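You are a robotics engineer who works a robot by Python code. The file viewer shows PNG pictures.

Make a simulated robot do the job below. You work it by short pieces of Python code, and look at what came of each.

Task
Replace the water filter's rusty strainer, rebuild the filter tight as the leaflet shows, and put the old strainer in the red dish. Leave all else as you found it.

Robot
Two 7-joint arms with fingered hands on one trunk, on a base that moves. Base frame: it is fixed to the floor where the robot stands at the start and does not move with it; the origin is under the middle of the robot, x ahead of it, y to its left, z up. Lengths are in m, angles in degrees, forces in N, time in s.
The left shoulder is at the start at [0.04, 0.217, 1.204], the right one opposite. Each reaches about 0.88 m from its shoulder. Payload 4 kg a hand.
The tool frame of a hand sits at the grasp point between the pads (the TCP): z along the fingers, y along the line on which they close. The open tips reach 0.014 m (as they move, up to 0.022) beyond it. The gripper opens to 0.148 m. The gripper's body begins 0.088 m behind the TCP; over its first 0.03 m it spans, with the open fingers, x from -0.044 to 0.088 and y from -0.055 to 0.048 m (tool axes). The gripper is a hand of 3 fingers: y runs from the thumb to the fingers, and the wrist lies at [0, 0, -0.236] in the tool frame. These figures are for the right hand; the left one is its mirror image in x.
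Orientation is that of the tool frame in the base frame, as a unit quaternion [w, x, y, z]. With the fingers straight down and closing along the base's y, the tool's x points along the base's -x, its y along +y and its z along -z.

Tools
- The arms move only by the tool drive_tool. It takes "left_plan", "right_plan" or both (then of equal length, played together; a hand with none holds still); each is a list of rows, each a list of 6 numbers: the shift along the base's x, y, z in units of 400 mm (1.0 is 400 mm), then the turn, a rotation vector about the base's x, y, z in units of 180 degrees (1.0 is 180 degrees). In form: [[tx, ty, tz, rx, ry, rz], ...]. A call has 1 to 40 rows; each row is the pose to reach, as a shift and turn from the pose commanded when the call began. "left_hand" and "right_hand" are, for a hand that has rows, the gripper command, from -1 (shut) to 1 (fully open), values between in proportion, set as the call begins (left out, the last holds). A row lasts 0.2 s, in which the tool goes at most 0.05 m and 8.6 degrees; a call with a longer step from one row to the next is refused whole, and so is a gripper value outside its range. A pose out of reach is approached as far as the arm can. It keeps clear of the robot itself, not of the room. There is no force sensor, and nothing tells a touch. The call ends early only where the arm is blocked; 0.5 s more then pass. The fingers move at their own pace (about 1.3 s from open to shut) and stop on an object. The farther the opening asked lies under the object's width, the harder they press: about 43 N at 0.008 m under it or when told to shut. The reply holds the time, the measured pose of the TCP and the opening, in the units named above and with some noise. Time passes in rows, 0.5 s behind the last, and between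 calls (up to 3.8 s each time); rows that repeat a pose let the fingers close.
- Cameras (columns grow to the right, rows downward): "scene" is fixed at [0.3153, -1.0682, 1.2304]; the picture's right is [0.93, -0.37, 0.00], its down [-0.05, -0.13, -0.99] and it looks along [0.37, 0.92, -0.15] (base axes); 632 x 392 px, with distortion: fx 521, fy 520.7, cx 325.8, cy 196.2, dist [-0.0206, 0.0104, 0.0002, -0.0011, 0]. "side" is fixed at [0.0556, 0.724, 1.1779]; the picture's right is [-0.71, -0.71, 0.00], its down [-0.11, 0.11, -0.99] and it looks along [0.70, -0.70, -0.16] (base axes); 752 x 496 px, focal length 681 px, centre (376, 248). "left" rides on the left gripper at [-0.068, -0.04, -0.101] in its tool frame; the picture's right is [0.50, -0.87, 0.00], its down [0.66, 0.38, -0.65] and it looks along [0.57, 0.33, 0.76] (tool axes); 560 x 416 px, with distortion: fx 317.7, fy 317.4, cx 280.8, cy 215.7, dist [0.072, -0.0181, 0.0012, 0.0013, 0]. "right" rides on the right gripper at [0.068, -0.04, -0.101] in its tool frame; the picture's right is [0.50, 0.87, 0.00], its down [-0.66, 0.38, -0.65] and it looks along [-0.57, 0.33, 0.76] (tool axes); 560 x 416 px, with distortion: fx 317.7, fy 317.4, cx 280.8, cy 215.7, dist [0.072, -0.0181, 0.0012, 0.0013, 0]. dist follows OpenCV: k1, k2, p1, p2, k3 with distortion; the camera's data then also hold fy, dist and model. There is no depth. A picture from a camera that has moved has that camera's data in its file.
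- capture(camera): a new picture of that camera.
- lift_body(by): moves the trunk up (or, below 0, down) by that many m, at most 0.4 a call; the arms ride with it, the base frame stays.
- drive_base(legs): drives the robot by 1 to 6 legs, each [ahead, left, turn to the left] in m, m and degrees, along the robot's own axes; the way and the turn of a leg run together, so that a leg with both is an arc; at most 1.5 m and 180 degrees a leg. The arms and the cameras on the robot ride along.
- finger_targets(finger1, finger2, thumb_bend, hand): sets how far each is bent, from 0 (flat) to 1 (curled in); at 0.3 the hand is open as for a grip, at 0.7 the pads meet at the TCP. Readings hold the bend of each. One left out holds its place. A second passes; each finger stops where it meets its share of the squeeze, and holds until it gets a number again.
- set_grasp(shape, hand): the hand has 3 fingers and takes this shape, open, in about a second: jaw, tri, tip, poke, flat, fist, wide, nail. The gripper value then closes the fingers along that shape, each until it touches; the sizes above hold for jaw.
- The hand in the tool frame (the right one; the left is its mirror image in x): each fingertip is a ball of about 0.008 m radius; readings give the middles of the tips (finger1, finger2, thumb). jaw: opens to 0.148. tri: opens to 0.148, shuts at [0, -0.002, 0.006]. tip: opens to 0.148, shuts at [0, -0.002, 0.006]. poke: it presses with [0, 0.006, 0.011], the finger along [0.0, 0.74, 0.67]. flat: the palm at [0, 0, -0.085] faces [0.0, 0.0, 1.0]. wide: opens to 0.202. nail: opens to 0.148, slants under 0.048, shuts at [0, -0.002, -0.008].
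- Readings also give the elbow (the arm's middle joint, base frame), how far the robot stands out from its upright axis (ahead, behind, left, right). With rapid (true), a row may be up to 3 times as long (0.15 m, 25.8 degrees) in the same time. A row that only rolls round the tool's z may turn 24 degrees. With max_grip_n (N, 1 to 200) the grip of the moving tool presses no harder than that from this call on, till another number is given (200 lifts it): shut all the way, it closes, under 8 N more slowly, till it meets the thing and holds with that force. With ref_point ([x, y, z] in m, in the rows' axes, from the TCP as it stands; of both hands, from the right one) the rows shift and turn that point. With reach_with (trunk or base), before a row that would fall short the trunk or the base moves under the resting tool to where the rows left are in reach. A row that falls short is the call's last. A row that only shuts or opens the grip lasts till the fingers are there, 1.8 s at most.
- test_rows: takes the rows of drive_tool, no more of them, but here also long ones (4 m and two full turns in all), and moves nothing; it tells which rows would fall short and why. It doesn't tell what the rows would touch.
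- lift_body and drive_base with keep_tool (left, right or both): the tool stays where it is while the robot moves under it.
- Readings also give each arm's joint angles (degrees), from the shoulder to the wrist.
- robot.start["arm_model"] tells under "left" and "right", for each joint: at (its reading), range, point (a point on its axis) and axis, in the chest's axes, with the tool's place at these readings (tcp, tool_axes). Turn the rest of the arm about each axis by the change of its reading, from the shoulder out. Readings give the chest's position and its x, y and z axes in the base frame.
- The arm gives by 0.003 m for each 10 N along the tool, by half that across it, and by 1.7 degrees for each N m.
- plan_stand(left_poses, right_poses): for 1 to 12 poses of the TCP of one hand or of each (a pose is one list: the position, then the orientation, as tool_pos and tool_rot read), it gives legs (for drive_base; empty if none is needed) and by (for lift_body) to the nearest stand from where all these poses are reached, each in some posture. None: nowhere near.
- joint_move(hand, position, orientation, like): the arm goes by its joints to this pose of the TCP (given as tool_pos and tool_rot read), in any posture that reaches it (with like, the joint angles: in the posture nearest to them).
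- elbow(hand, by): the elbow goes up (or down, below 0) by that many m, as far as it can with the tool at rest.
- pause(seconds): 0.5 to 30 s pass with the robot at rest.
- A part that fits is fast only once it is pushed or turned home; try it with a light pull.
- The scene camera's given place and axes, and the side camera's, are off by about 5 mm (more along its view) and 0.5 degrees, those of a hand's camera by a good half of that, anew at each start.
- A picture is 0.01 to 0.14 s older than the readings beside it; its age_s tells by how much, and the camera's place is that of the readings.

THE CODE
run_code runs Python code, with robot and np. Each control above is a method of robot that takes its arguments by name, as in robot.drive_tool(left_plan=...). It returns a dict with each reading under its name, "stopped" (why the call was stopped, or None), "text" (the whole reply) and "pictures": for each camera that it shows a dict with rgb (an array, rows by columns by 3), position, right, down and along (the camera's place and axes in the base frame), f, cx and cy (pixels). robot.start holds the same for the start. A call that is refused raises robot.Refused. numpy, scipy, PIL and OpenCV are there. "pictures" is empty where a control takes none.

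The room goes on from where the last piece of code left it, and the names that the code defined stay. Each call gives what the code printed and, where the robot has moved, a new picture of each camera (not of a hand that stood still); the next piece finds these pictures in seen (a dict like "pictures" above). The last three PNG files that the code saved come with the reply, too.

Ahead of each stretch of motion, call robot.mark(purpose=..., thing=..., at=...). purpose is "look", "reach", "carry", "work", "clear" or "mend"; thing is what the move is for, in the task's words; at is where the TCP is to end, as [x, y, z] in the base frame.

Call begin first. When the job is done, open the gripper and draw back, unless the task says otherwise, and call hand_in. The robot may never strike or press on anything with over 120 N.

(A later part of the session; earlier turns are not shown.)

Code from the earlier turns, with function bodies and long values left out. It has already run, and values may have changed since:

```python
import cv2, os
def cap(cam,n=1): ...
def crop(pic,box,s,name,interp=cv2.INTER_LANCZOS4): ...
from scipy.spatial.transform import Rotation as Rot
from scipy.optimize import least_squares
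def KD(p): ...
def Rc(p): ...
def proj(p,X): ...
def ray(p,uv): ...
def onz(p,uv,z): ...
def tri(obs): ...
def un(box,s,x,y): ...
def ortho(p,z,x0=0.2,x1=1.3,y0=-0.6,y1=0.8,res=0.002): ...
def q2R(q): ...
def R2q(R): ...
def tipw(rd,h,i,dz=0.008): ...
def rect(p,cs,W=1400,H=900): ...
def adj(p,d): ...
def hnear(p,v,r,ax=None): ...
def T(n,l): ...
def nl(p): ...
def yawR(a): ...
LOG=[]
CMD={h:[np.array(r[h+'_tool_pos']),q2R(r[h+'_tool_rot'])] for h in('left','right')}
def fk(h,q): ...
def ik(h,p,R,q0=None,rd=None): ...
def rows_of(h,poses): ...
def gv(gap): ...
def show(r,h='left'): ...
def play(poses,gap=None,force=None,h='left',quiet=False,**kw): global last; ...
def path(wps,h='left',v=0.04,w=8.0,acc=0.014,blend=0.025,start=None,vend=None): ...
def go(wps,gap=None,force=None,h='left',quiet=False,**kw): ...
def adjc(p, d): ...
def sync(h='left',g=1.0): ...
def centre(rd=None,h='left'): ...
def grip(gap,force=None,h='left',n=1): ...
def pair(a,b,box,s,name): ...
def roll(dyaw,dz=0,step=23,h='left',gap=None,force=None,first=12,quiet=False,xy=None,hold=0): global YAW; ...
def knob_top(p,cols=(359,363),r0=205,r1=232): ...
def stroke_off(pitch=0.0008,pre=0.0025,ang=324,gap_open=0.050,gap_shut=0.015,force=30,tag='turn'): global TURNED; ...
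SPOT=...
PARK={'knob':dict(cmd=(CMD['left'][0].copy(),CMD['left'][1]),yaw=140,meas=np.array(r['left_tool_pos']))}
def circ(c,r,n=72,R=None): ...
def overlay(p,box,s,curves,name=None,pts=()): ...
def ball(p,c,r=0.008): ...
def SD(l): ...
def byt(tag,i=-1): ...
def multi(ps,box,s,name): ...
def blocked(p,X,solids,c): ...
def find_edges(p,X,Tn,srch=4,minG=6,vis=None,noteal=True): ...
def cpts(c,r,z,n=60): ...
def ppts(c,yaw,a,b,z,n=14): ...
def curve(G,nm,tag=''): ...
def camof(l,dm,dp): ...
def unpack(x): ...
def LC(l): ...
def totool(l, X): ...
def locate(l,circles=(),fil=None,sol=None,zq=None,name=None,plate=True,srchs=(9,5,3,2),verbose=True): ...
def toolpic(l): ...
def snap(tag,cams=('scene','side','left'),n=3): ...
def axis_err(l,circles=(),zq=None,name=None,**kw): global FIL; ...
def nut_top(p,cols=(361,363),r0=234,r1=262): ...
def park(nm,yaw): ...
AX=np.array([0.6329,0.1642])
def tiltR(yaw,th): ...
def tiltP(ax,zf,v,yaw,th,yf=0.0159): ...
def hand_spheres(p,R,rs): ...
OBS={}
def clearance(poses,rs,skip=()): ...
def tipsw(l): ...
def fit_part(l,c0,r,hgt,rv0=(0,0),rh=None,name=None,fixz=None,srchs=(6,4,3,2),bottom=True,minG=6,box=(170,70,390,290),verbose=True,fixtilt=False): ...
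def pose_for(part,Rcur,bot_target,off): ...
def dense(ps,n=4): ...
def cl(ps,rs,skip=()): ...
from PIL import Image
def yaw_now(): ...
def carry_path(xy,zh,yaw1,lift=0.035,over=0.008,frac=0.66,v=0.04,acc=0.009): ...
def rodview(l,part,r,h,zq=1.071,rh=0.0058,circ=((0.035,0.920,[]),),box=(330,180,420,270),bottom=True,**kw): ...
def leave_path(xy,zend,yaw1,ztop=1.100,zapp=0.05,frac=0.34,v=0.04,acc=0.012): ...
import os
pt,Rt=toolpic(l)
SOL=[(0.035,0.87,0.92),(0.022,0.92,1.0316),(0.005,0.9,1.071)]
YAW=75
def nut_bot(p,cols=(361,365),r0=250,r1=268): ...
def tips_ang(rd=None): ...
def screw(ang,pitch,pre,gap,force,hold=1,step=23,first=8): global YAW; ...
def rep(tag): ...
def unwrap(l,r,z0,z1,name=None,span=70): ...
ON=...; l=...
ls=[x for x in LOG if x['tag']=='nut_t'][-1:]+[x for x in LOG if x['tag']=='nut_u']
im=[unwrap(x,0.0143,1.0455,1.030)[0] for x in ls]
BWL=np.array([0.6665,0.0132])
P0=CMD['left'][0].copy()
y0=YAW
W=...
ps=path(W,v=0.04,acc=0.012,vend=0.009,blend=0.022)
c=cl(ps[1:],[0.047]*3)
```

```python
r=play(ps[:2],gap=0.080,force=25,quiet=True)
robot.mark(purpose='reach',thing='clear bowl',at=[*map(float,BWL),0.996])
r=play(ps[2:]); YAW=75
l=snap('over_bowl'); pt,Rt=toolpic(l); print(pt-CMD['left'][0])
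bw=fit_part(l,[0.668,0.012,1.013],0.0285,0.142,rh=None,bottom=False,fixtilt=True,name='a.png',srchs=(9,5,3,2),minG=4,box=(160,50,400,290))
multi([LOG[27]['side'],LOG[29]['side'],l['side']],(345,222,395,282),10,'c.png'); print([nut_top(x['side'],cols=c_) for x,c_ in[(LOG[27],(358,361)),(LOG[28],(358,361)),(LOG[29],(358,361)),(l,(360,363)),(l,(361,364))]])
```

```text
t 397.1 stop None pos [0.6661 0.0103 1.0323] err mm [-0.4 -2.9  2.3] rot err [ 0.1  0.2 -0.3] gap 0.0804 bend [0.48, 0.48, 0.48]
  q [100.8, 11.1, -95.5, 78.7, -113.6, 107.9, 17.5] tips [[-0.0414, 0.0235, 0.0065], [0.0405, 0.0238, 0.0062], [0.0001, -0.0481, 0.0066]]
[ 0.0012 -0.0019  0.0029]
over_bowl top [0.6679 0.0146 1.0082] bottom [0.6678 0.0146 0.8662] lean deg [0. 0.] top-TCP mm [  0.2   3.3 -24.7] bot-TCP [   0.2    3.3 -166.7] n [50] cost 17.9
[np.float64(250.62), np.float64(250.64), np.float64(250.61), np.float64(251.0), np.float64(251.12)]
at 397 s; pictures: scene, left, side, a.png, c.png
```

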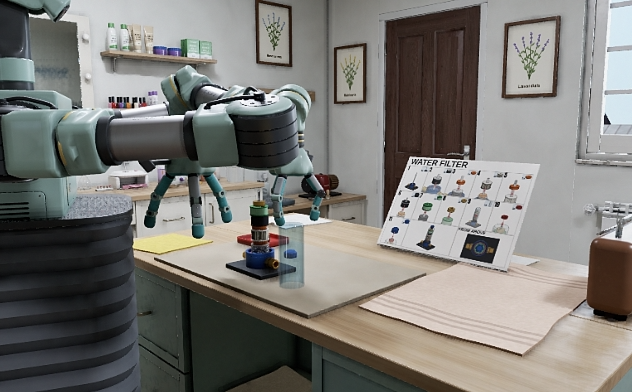

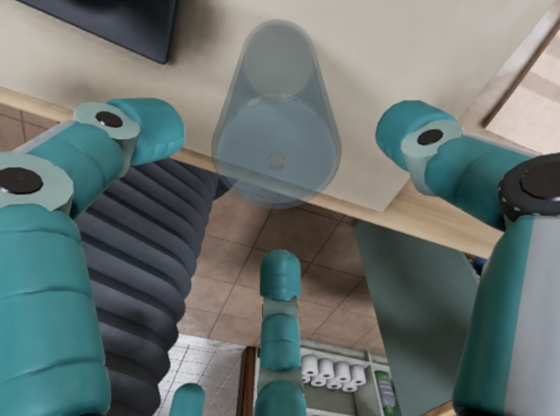

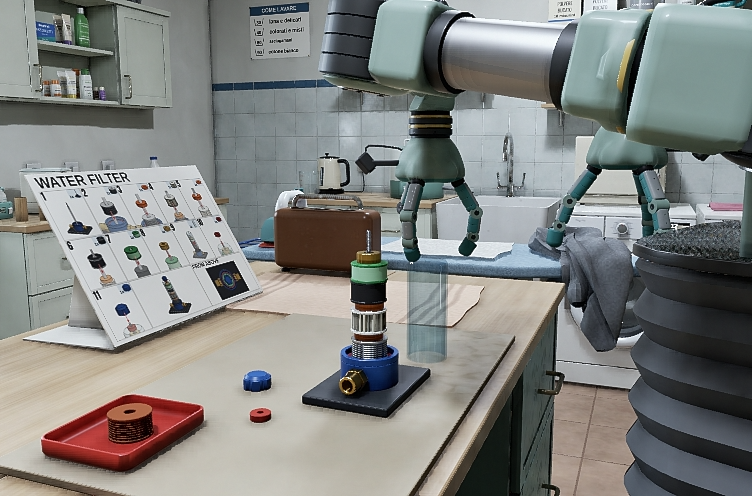

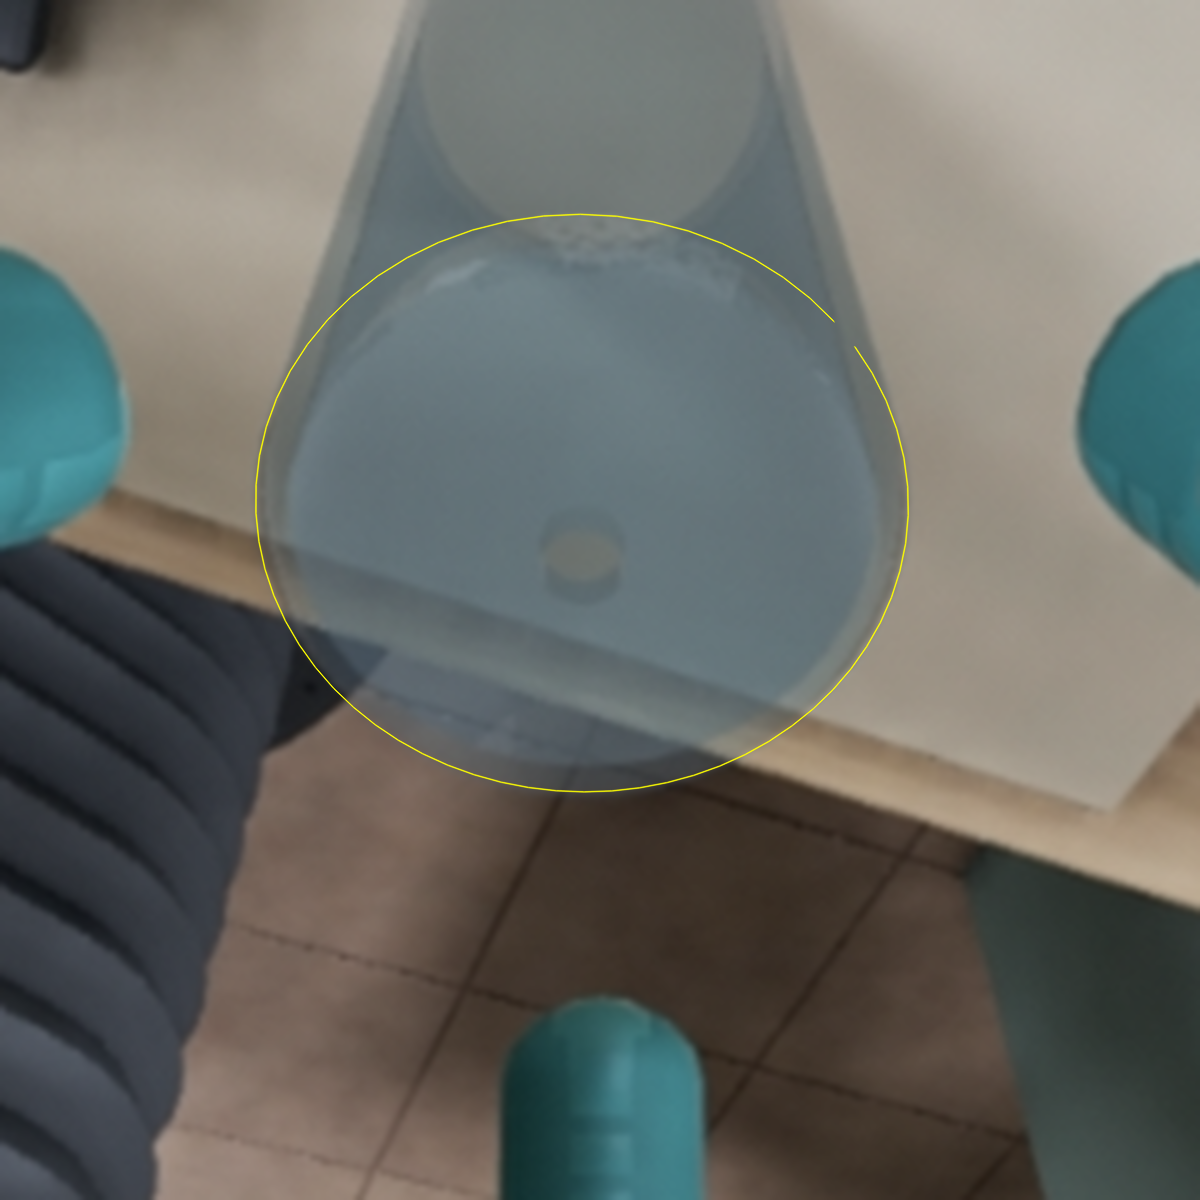

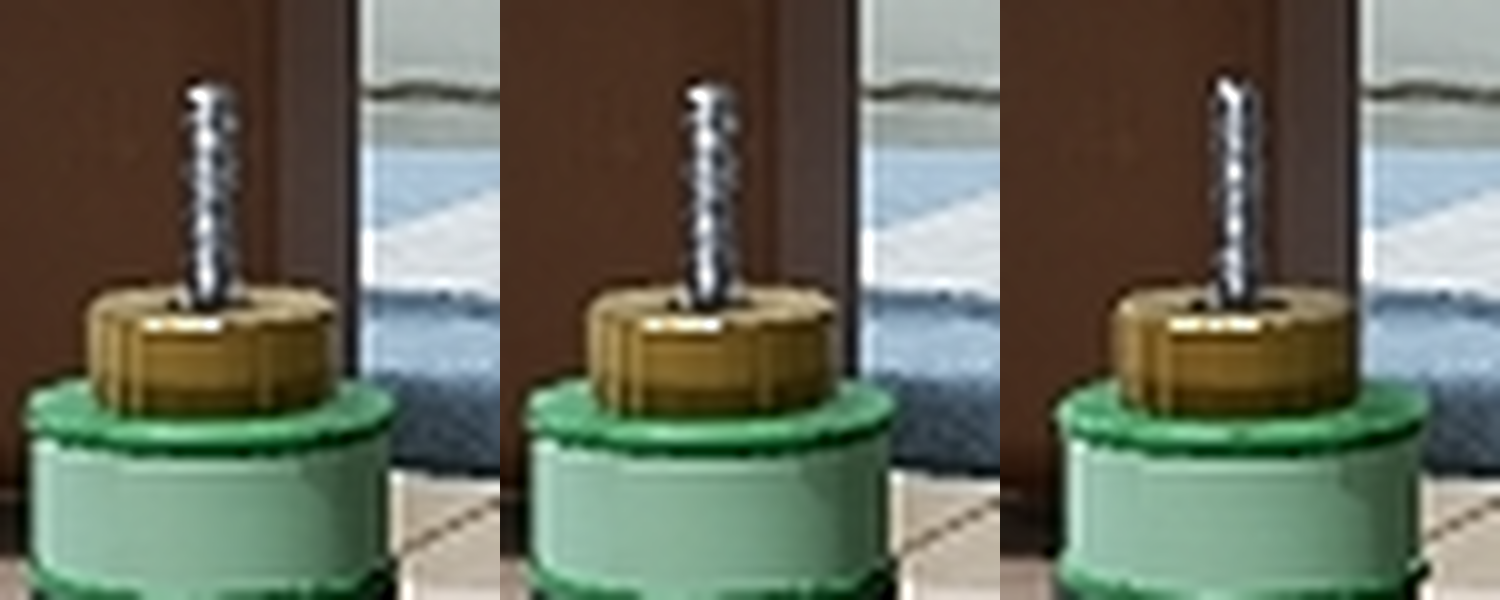

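```python
import inspect
print(CMD, YAW)
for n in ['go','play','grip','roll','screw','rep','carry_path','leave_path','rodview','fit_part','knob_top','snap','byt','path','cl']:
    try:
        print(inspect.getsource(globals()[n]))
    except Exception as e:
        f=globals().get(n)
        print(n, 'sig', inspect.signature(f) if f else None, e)
print(SPOT); print({k:(v['cmd'] if isinstance(v,dict) and 'cmd' in v else None) for k,v in PARK.items()})
print(OBS)
```

```text
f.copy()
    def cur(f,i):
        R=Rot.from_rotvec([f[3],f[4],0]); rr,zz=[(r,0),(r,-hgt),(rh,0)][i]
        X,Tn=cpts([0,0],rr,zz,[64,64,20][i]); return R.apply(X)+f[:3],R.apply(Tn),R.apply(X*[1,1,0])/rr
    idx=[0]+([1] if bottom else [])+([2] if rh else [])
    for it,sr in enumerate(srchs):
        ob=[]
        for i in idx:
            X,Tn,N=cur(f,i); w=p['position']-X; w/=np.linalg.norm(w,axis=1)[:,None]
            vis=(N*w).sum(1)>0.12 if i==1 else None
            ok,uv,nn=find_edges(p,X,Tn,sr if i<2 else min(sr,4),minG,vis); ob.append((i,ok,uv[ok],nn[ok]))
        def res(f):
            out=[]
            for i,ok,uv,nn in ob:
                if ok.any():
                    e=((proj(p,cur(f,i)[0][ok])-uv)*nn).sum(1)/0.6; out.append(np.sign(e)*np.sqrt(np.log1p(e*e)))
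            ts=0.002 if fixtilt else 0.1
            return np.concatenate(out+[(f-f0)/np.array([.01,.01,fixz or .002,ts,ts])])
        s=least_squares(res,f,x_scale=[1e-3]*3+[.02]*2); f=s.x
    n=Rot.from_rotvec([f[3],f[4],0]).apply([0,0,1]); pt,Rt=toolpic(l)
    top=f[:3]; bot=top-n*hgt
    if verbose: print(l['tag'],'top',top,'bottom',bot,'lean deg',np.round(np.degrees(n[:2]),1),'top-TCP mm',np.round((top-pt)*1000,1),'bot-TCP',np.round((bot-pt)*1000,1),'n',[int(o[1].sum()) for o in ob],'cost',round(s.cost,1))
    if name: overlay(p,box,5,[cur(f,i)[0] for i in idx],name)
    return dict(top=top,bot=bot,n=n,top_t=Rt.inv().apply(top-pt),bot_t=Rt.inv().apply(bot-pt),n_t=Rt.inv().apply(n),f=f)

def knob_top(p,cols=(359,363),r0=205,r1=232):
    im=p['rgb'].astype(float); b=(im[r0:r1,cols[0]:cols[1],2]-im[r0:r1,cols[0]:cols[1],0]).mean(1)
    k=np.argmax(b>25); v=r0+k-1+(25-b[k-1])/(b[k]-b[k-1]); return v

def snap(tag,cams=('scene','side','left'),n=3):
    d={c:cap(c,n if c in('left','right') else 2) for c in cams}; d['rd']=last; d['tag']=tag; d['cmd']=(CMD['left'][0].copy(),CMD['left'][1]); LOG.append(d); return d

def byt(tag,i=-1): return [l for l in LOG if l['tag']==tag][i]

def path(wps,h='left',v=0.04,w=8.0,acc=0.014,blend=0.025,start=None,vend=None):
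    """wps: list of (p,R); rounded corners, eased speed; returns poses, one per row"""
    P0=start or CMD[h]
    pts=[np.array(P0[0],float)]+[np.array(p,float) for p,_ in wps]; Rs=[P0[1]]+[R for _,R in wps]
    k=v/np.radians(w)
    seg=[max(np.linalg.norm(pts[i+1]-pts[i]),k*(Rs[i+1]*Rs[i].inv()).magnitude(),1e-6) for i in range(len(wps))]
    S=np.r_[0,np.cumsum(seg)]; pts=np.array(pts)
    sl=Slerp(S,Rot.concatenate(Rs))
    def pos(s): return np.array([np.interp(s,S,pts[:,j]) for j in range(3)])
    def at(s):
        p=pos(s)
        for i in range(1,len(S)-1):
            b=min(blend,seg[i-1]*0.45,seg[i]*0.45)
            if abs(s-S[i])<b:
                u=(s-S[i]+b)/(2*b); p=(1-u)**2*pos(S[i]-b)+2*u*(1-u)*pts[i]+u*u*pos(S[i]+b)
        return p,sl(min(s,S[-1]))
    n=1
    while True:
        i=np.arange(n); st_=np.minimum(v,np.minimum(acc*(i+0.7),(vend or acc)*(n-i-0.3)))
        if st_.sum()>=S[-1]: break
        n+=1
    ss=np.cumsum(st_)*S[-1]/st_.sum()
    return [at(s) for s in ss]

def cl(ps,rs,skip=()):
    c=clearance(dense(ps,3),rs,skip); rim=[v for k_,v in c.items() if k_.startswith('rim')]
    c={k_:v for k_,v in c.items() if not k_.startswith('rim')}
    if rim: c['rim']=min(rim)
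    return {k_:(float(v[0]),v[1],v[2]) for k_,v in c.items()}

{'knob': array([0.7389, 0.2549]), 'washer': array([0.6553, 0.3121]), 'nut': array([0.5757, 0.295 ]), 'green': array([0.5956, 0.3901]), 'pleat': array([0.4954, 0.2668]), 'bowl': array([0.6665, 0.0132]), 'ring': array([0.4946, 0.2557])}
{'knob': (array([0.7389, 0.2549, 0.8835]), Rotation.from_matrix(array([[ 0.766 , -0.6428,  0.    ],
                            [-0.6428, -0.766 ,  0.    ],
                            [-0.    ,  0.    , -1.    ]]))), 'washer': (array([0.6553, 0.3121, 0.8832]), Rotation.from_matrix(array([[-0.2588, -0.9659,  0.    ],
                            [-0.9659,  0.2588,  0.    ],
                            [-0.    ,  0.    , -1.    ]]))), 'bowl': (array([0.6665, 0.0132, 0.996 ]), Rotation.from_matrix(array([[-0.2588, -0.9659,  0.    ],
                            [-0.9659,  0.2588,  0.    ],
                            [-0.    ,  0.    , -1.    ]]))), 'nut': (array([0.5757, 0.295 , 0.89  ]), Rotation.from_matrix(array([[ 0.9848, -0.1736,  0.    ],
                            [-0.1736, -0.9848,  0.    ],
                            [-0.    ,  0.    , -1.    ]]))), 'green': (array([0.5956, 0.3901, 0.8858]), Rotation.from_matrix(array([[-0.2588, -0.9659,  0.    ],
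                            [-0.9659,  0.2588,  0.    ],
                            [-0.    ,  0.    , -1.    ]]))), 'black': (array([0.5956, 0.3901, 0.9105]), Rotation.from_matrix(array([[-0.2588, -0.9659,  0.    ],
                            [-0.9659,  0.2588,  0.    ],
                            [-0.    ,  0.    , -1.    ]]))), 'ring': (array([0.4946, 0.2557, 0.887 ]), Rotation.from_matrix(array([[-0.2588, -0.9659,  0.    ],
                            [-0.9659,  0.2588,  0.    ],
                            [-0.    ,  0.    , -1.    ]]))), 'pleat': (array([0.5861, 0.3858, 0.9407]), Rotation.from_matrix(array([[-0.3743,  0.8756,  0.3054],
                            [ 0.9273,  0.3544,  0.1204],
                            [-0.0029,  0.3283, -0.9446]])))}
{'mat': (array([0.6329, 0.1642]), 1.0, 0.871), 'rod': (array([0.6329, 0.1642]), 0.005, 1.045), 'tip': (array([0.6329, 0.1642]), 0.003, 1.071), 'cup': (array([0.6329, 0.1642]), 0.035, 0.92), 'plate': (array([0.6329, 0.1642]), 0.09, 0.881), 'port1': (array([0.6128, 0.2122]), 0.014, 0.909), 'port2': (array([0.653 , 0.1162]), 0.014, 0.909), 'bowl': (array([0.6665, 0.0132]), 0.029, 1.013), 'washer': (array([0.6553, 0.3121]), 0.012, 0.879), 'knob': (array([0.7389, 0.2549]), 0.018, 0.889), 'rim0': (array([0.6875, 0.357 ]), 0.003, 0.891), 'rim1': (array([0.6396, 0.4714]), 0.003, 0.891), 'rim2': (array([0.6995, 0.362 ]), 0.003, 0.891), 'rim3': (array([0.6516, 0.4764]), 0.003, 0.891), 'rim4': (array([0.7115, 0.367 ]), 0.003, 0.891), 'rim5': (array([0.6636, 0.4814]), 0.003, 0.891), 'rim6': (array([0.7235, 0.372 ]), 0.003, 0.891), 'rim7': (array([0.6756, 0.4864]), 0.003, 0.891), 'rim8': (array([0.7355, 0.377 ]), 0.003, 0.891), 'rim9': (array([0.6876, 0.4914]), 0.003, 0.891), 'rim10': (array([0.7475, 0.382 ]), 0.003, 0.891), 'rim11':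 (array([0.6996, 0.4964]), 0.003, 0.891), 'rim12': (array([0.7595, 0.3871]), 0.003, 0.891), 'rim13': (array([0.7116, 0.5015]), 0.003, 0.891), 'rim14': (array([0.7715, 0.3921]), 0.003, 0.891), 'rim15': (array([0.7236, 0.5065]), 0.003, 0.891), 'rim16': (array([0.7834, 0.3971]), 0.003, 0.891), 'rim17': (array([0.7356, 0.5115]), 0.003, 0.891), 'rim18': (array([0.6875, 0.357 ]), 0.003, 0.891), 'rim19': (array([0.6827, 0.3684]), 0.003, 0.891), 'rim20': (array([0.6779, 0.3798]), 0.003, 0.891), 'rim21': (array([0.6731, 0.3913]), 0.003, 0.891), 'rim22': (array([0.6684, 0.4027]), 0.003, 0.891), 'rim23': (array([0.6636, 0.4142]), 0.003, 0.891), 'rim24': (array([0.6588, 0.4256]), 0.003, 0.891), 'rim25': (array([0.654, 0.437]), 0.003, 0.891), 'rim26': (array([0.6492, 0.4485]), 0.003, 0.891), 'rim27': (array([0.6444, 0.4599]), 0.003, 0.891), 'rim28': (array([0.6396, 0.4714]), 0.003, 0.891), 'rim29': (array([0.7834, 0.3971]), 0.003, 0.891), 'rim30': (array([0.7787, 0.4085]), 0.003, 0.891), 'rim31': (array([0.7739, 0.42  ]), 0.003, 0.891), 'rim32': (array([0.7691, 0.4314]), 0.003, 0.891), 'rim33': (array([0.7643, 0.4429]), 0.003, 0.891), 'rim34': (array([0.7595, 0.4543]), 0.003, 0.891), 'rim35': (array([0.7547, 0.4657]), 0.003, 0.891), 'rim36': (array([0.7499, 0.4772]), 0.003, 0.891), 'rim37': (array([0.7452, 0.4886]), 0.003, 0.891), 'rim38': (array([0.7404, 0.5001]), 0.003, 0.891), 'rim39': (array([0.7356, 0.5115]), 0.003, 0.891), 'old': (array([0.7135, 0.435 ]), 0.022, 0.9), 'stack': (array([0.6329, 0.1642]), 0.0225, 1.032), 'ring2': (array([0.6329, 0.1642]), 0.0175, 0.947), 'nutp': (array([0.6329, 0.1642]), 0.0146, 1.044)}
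at 397 s; pictures: none, as the robot has not moved
```

```python
l=byt('over_bowl')
multi([byt('bowl_down2')['left'],byt('bowl_released')['left'],l['left']],(100,20,460,380),2,'a.png')
Image.fromarray(np.hstack([l['side']['rgb']])).save('b.png')
multi([byt('grip_bowl')['left'],byt('lift_bowl')['left']],(100,20,460,380),2,'c.png')
for t in ['at_bowl','grip_bowl','lift_bowl','bowl_down','bowl_down2','bowl_released','over_bowl']:
    k=byt(t); print(t,k['cmd'][0],toolpic(k)[0],k['rd']['left_finger_gap']); 
print(BWL)
centre(byt('grip_bowl')['rd']); centre(byt('bowl_down2')['rd'])
```

```text
Traceback (most recent call last):
  File "code141", line 6, in <module>
    k=byt(t); print(t,k['cmd'][0],toolpic(k)[0],k['rd']['left_finger_gap']);
                      ~^^^^^^^
KeyError: 'cmd'
at 397 s; pictures: b.png, c.png
```

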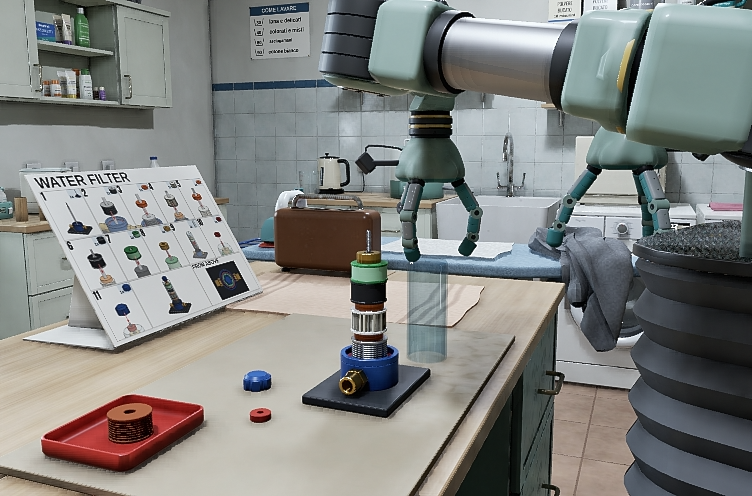

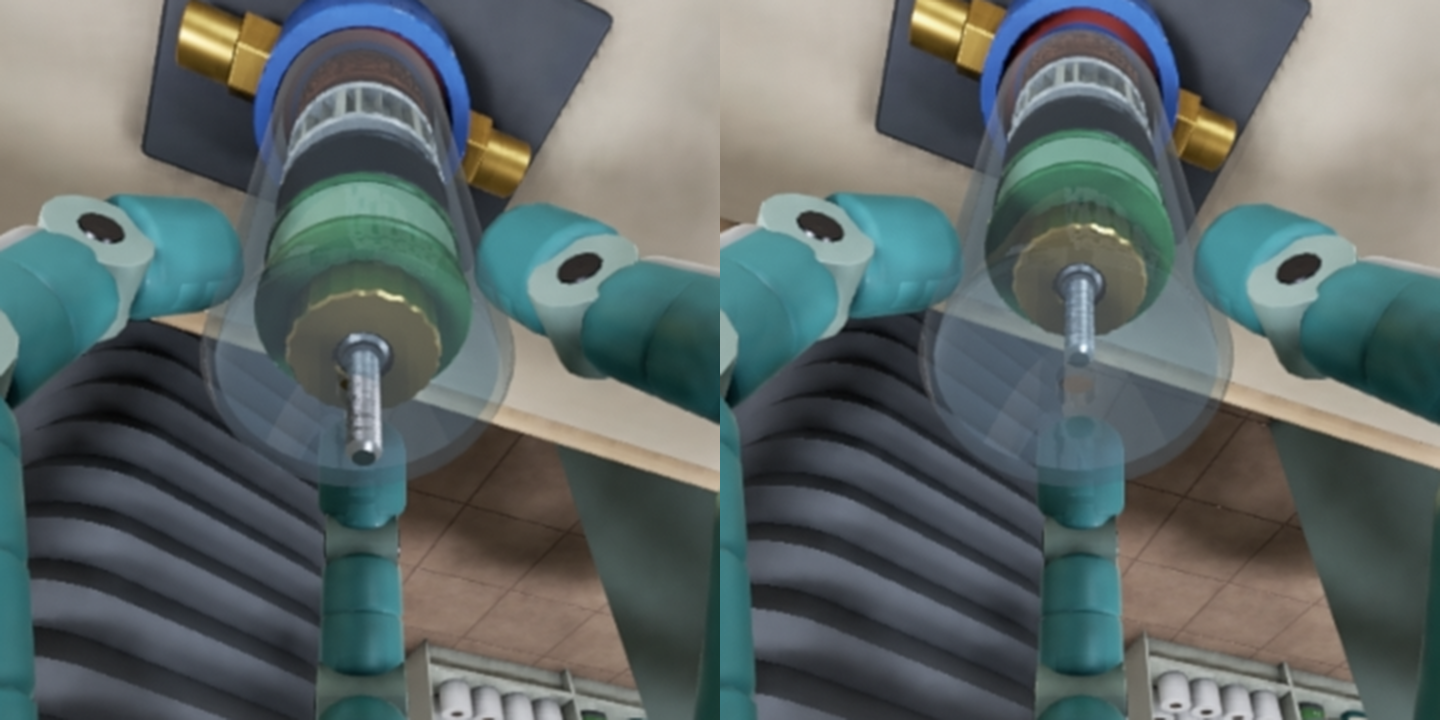

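```python
multi([byt('bowl_down2')['left'],byt('bowl_released')['left'],l['left']],(100,20,460,380),2,'a.png')
p=cap('side',4); crop(p,(25,160,270,350),6,'b.png')
for t in ['at_bowl','grip_bowl','lift_bowl','bowl_down','bowl_down2','bowl_released','over_bowl']:
    k=byt(t); print(t,k.get('cmd',[None])[0],toolpic(k)[0],k['rd']['left_finger_gap']); 
print(BWL)
centre(byt('grip_bowl')['rd']); centre(byt('bowl_down2')['rd'])
```

```text
at_bowl None [0.6339 0.1633 1.0406] 0.0794
grip_bowl None [0.6345 0.1632 1.0405] 0.0518
lift_bowl None [0.636  0.1634 1.0669] 0.0517
bowl_down None [0.6693 0.0126 0.9992] 0.0517
bowl_down2 None [0.6669 0.0115 0.9977] 0.0517
bowl_released None [0.6694 0.0134 0.9962] 0.0775
over_bowl [0.6665 0.0132 1.03  ] [0.6677 0.0113 1.0329] 0.0804
[0.6665 0.0132]
  centre tool mm [-1.3  0.2  4.9] R mm 25.4 world [0.6333 0.1665 1.0365]
  centre tool mm [-1.6  0.   4.9] R mm 25.3 world [0.6672 0.0156 0.9933]
at 397 s; pictures: b.png
```

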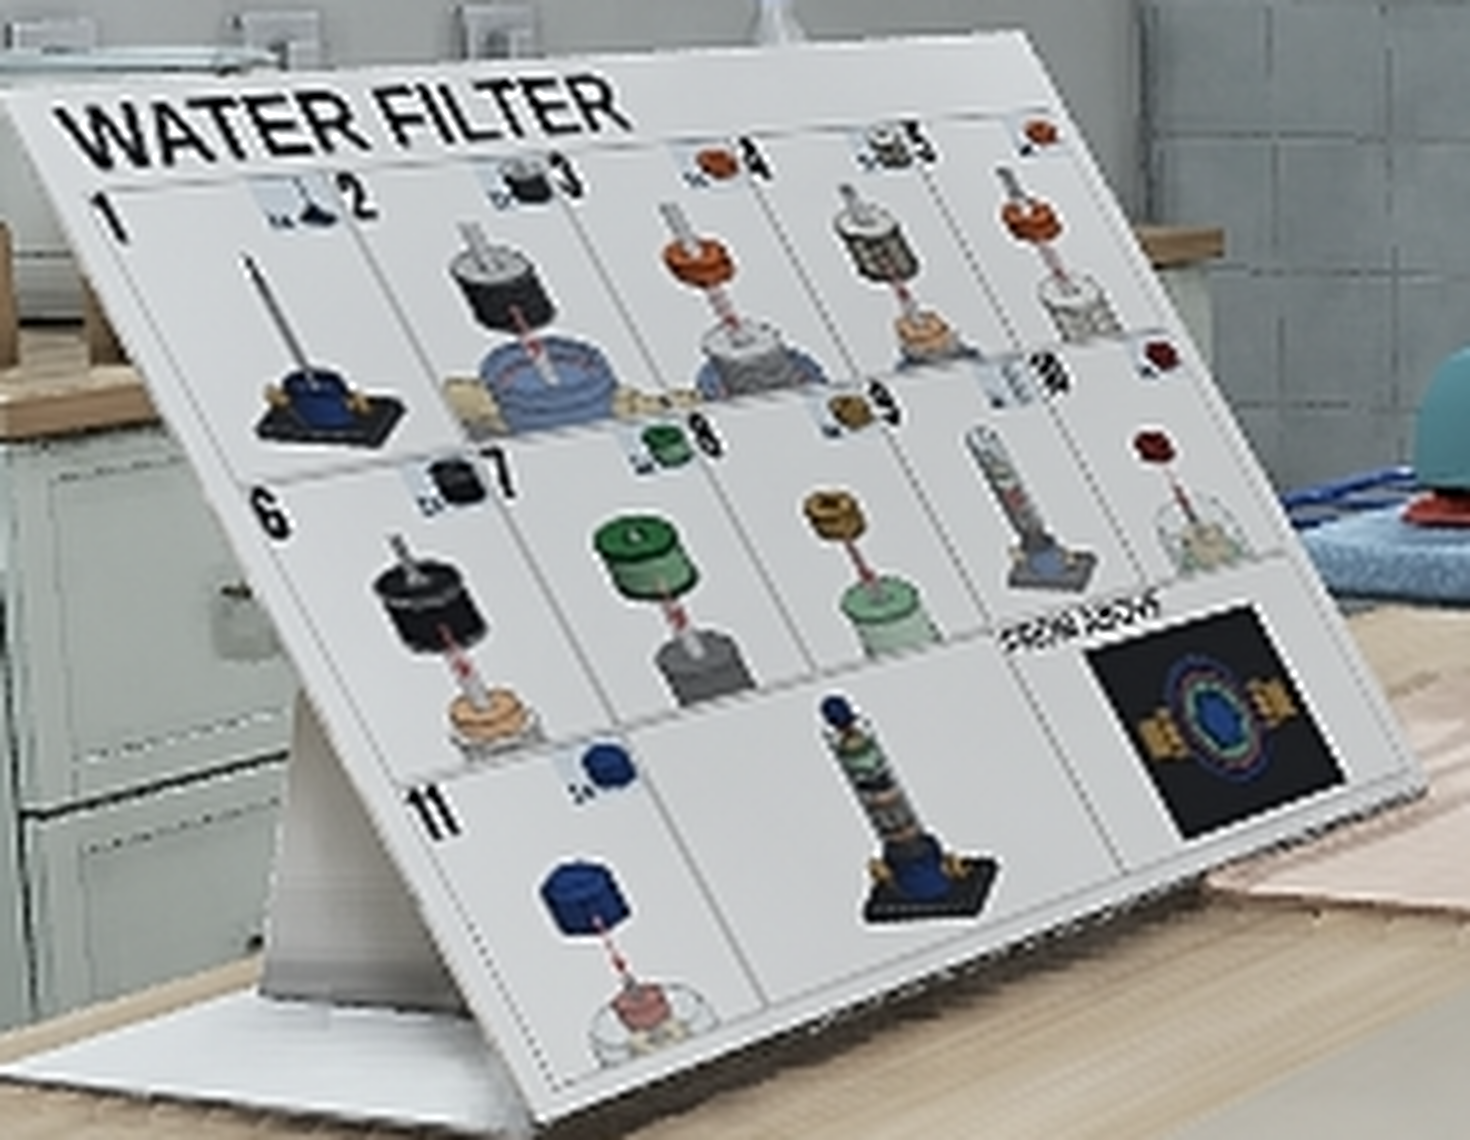

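View a.png

```text
The path a.png is not an absolute path, it should start with `/`. Maybe you meant /a.png?
```

```python
multi([byt('bowl_down2')['left'],byt('bowl_released')['left'],l['left']],(140,20,420,380),2,'d.png')
print(os.getcwd())
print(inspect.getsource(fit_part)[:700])
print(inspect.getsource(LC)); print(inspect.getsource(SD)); print(SOL)
```

```text
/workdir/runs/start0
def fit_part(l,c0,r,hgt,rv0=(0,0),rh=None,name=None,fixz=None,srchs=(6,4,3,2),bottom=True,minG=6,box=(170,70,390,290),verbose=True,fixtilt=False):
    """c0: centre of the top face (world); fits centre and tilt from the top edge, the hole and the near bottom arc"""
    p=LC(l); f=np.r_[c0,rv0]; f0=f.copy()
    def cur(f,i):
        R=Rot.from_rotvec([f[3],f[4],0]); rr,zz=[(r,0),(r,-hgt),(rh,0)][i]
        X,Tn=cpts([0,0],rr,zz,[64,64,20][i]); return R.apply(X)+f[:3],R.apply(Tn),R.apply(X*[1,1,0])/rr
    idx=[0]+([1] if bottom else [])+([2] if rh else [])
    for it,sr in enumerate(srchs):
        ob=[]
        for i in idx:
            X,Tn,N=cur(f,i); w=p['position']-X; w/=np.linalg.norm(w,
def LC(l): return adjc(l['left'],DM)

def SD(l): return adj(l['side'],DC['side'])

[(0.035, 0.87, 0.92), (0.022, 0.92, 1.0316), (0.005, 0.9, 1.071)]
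at 397 s; pictures: d.png
```

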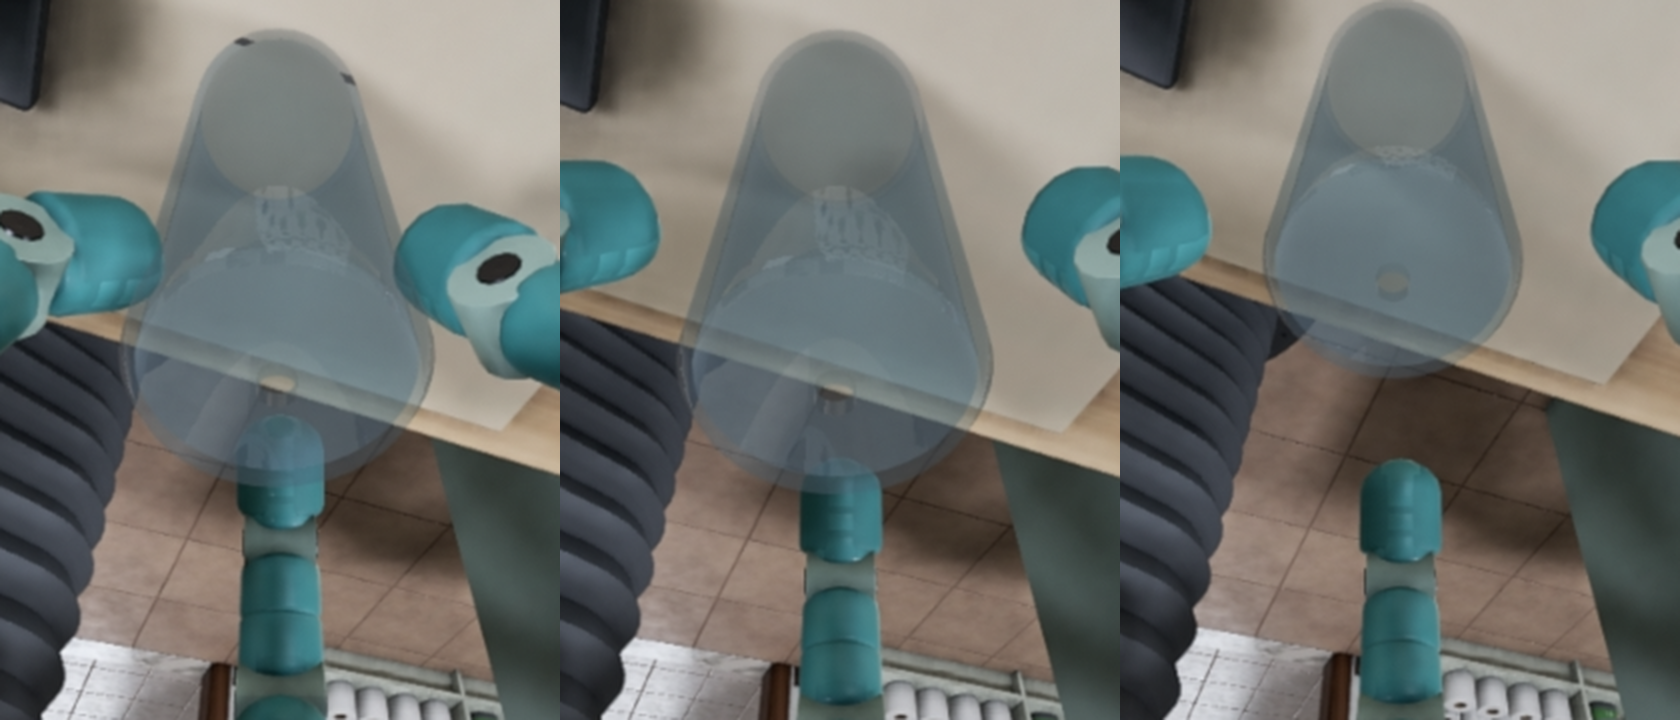

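```python
robot.mark(purpose='reach',thing='clear bowl',at=[0.6652,0.0136,0.996])
go([(np.array([0.6652,0.0136,0.996]),yawR(75))],v=0.02,acc=0.008,vend=0.006)
l=snap('at_bowl2'); print(toolpic(l)[0])
multi([byt('bowl_down2')['left'],byt('bowl_released')['left'],l['left']],(140,20,420,380),2,'d.png')
for k in (byt('bowl_down2'),l):
    g=fit_part(k,toolpic(k)[0]*[1,1,0]+[0,0,1.013],0.0285,0.142,rh=0.004,fixtilt=True,name='b.png',box=(170,20,390,290))
```

```text
t 398.6 stop None pos [0.664  0.0136 0.997 ] err mm [-1.2  0.   1. ] rot err [ 0.1  0.2 -0.3] gap 0.0804 bend [0.48, 0.48, 0.48]
  q [97.3, 11.6, -96.2, 80.3, -115.3, 104.9, 20.0] tips [[-0.0414, 0.0235, 0.0065], [0.0405, 0.0238, 0.0062], [0.0001, -0.0481, 0.0066]]
[0.6643 0.0126 0.9988]
bowl_down2 top [0.6669 0.0123 1.011 ] bottom [0.6666 0.0124 0.869 ] lean deg [ 0.1 -0. ] top-TCP mm [-0.   0.8 13.3] bot-TCP [  -0.3    0.9 -128.7] n [17, 15, 9] cost 15.8
at_bowl2 top [0.6663 0.0149 1.0145] bottom [0.6663 0.0147 0.8725] lean deg [-0.   0.1] top-TCP mm [ 2.   2.2 15.7] bot-TCP [   2.     2.1 -126.3] n [18, 13, 4] cost 13.0
at 399 s; pictures: scene, left, side, d.png, b.png
```

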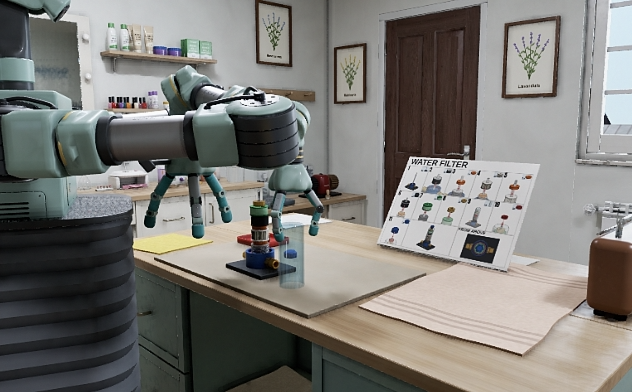

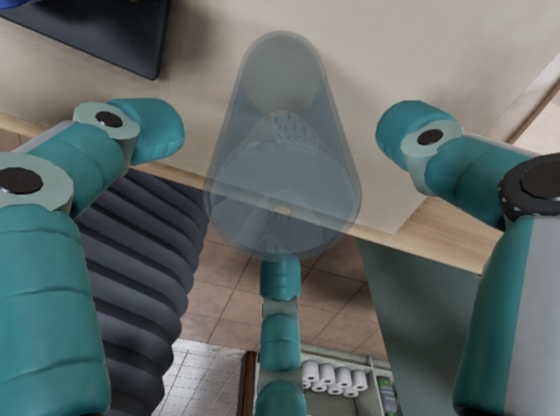

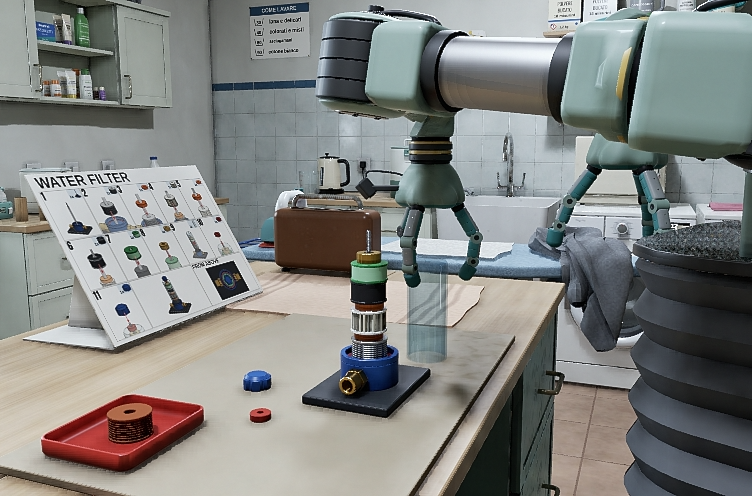

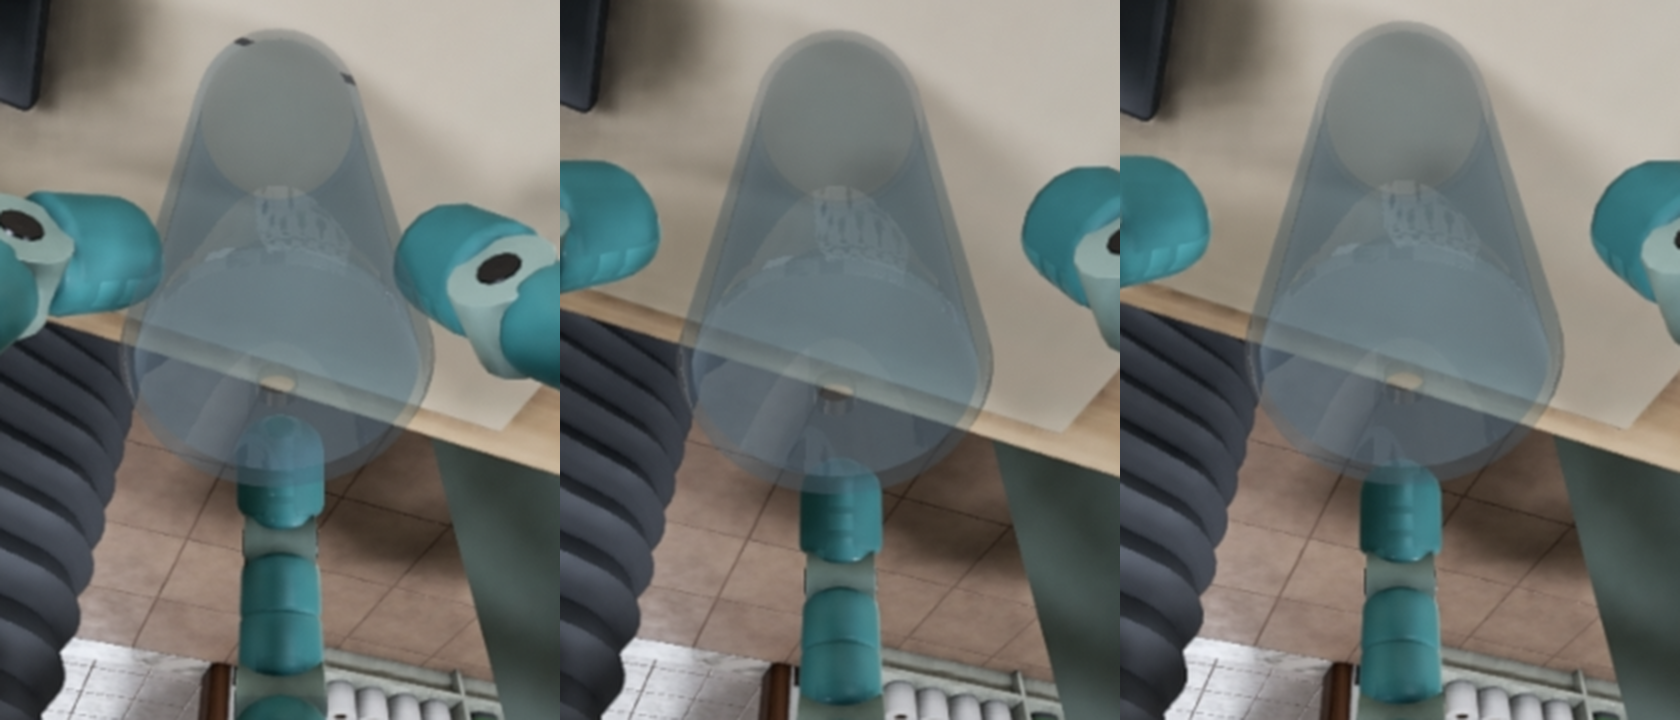

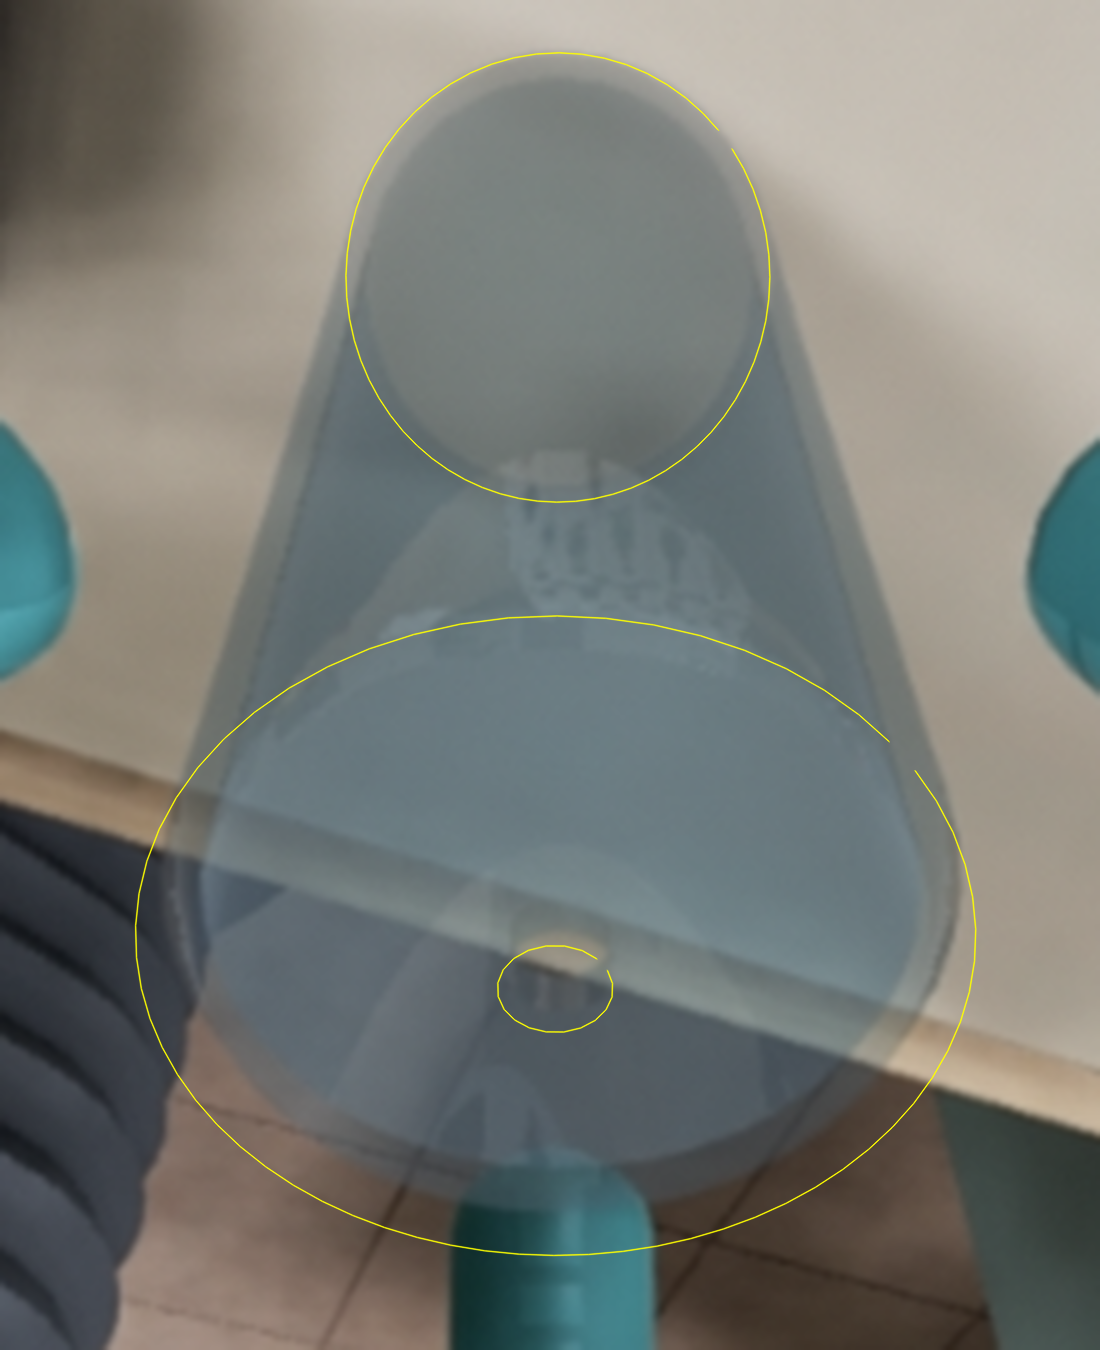

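```python
def bowl_curves(f,R_,H_,p):
    # f: top centre xyz, tilt rx, ry ; returns points,tangents on the outline
    Rr=Rot.from_rotvec([f[3],f[4],0]); cam=Rr.inv().apply(p['position']-f[:3]); d=np.linalg.norm(cam[:2]); a0=np.arctan2(cam[1],cam[0]); da=np.arccos(R_/d)
    X=[];T=[]
    a=a0+np.linspace(-da,da,40); X.append(np.c_[R_*np.cos(a),R_*np.sin(a),np.full(40,-H_)]); T.append(np.c_[-np.sin(a),np.cos(a),np.zeros(40)])
    a=a0+np.linspace(da,2*np.pi-da,40); X.append(np.c_[R_*np.cos(a),R_*np.sin(a),np.zeros(40)]); T.append(np.c_[-np.sin(a),np.cos(a),np.zeros(40)])
    for s in(-1,1):
        z=-H_*np.linspace(0.02,0.99,30)**1.5; a=a0+s*da; X.append(np.c_[np.full(30,R_*np.cos(a)),np.full(30,R_*np.sin(a)),z]); T.append(np.tile([0,0,1.],(30,1)))
    X=np.vstack(X);T=np.vstack(T); return Rr.apply(X)+f[:3],Rr.apply(T)
def fit_bowl(l,c0,R_,H_,rv0=(0,0),freeR=False,fixtilt=False,zs=0.002,name=None,minG=3,srchs=(5,3,2,2),box=(170,10,390,290)):
    p=LC(l); f=np.r_[c0,rv0,R_,H_]; f0=f.copy()
    for sr in srchs:
        X,T=bowl_curves(f,f[5],f[6],p); ok,uv,nn=find_edges(p,X,T,sr,minG,None); uv=uv[ok]; nn=nn[ok]
        def res(f):
            e=((proj(p,bowl_curves(f,f[5],f[6],p)[0][ok])-uv)*nn).sum(1)/0.5
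            ts=0.001 if fixtilt else 0.1; rs=0.003 if freeR else 1e-5
            return np.r_[np.sign(e)*np.sqrt(np.log1p(e*e)),(f-f0)/np.array([.01,.01,zs,ts,ts,rs,rs])]
        s=least_squares(res,f,x_scale=[1e-3]*3+[.01]*2+[1e-3]*2); f=s.x
    n=Rot.from_rotvec([f[3],f[4],0]).apply([0,0,1]); pt,Rt=toolpic(l); top=f[:3]; bot=top-n*f[6]
    print(l['tag'],'top',top,'bot',bot,'R,H',np.round(f[5:]*1000,1),'lean',np.round(np.degrees(n[:2]),2),'top-TCP',np.round((top-pt)*1000,1),'bot-TCP',np.round((bot-pt)*1000,1),'n',ok.sum(),'cost',round(s.cost,1))
    if name:
        X=bowl_curves(f,f[5],f[6],p)[0]; overlay(p,box,5,[X[:40],X[40:80],X[80:110],X[110:]],name)
    return dict(top=top,bot=bot,n=n,f=f,top_t=Rt.inv().apply(top-pt),bot_t=Rt.inv().apply(bot-pt))
for t in ['bowl_released','over_bowl','bowl_down2','at_bowl2']:
    g=fit_bowl(byt(t),[0.6672,0.0128,1.0115],0.0278,0.140,freeR=True,fixtilt=True,name={'bowl_down2':'a.png','at_bowl2':'b.png'}.get(t))
```

```text
bowl_released top [0.6665 0.0125 1.0102] bot [0.6666 0.0126 0.8725] R,H [ 29.7 137.7] lean [-0.05 -0.04] top-TCP [-2.9 -0.9 13.9] bot-TCP [  -2.8   -0.8 -123.7] n 100 cost 32.6
over_bowl top [0.6684 0.0151 1.0093] bot [0.6684 0.0152 0.8738] R,H [ 28.3 135.5] lean [-0.01 -0.04] top-TCP [  0.7   3.8 -23.6] bot-TCP [   0.8    3.9 -159.1] n 139 cost 17.6
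bowl_down2 top [0.6669 0.013  1.0099] bot [0.667  0.0129 0.8723] R,H [ 28.5 137.5] lean [-0.02  0.05] top-TCP [-0.   1.5 12.2] bot-TCP [   0.     1.4 -125.4] n 90 cost 12.7
at_bowl2 top [0.6682 0.0143 1.0127] bot [0.6682 0.0144 0.8708] R,H [ 26.8 141.9] lean [-0.01 -0.04] top-TCP [ 3.9  1.7 13.9] bot-TCP [   3.9    1.7 -128. ] n 111 cost 35.2
at 399 s; pictures: a.png, b.png
```

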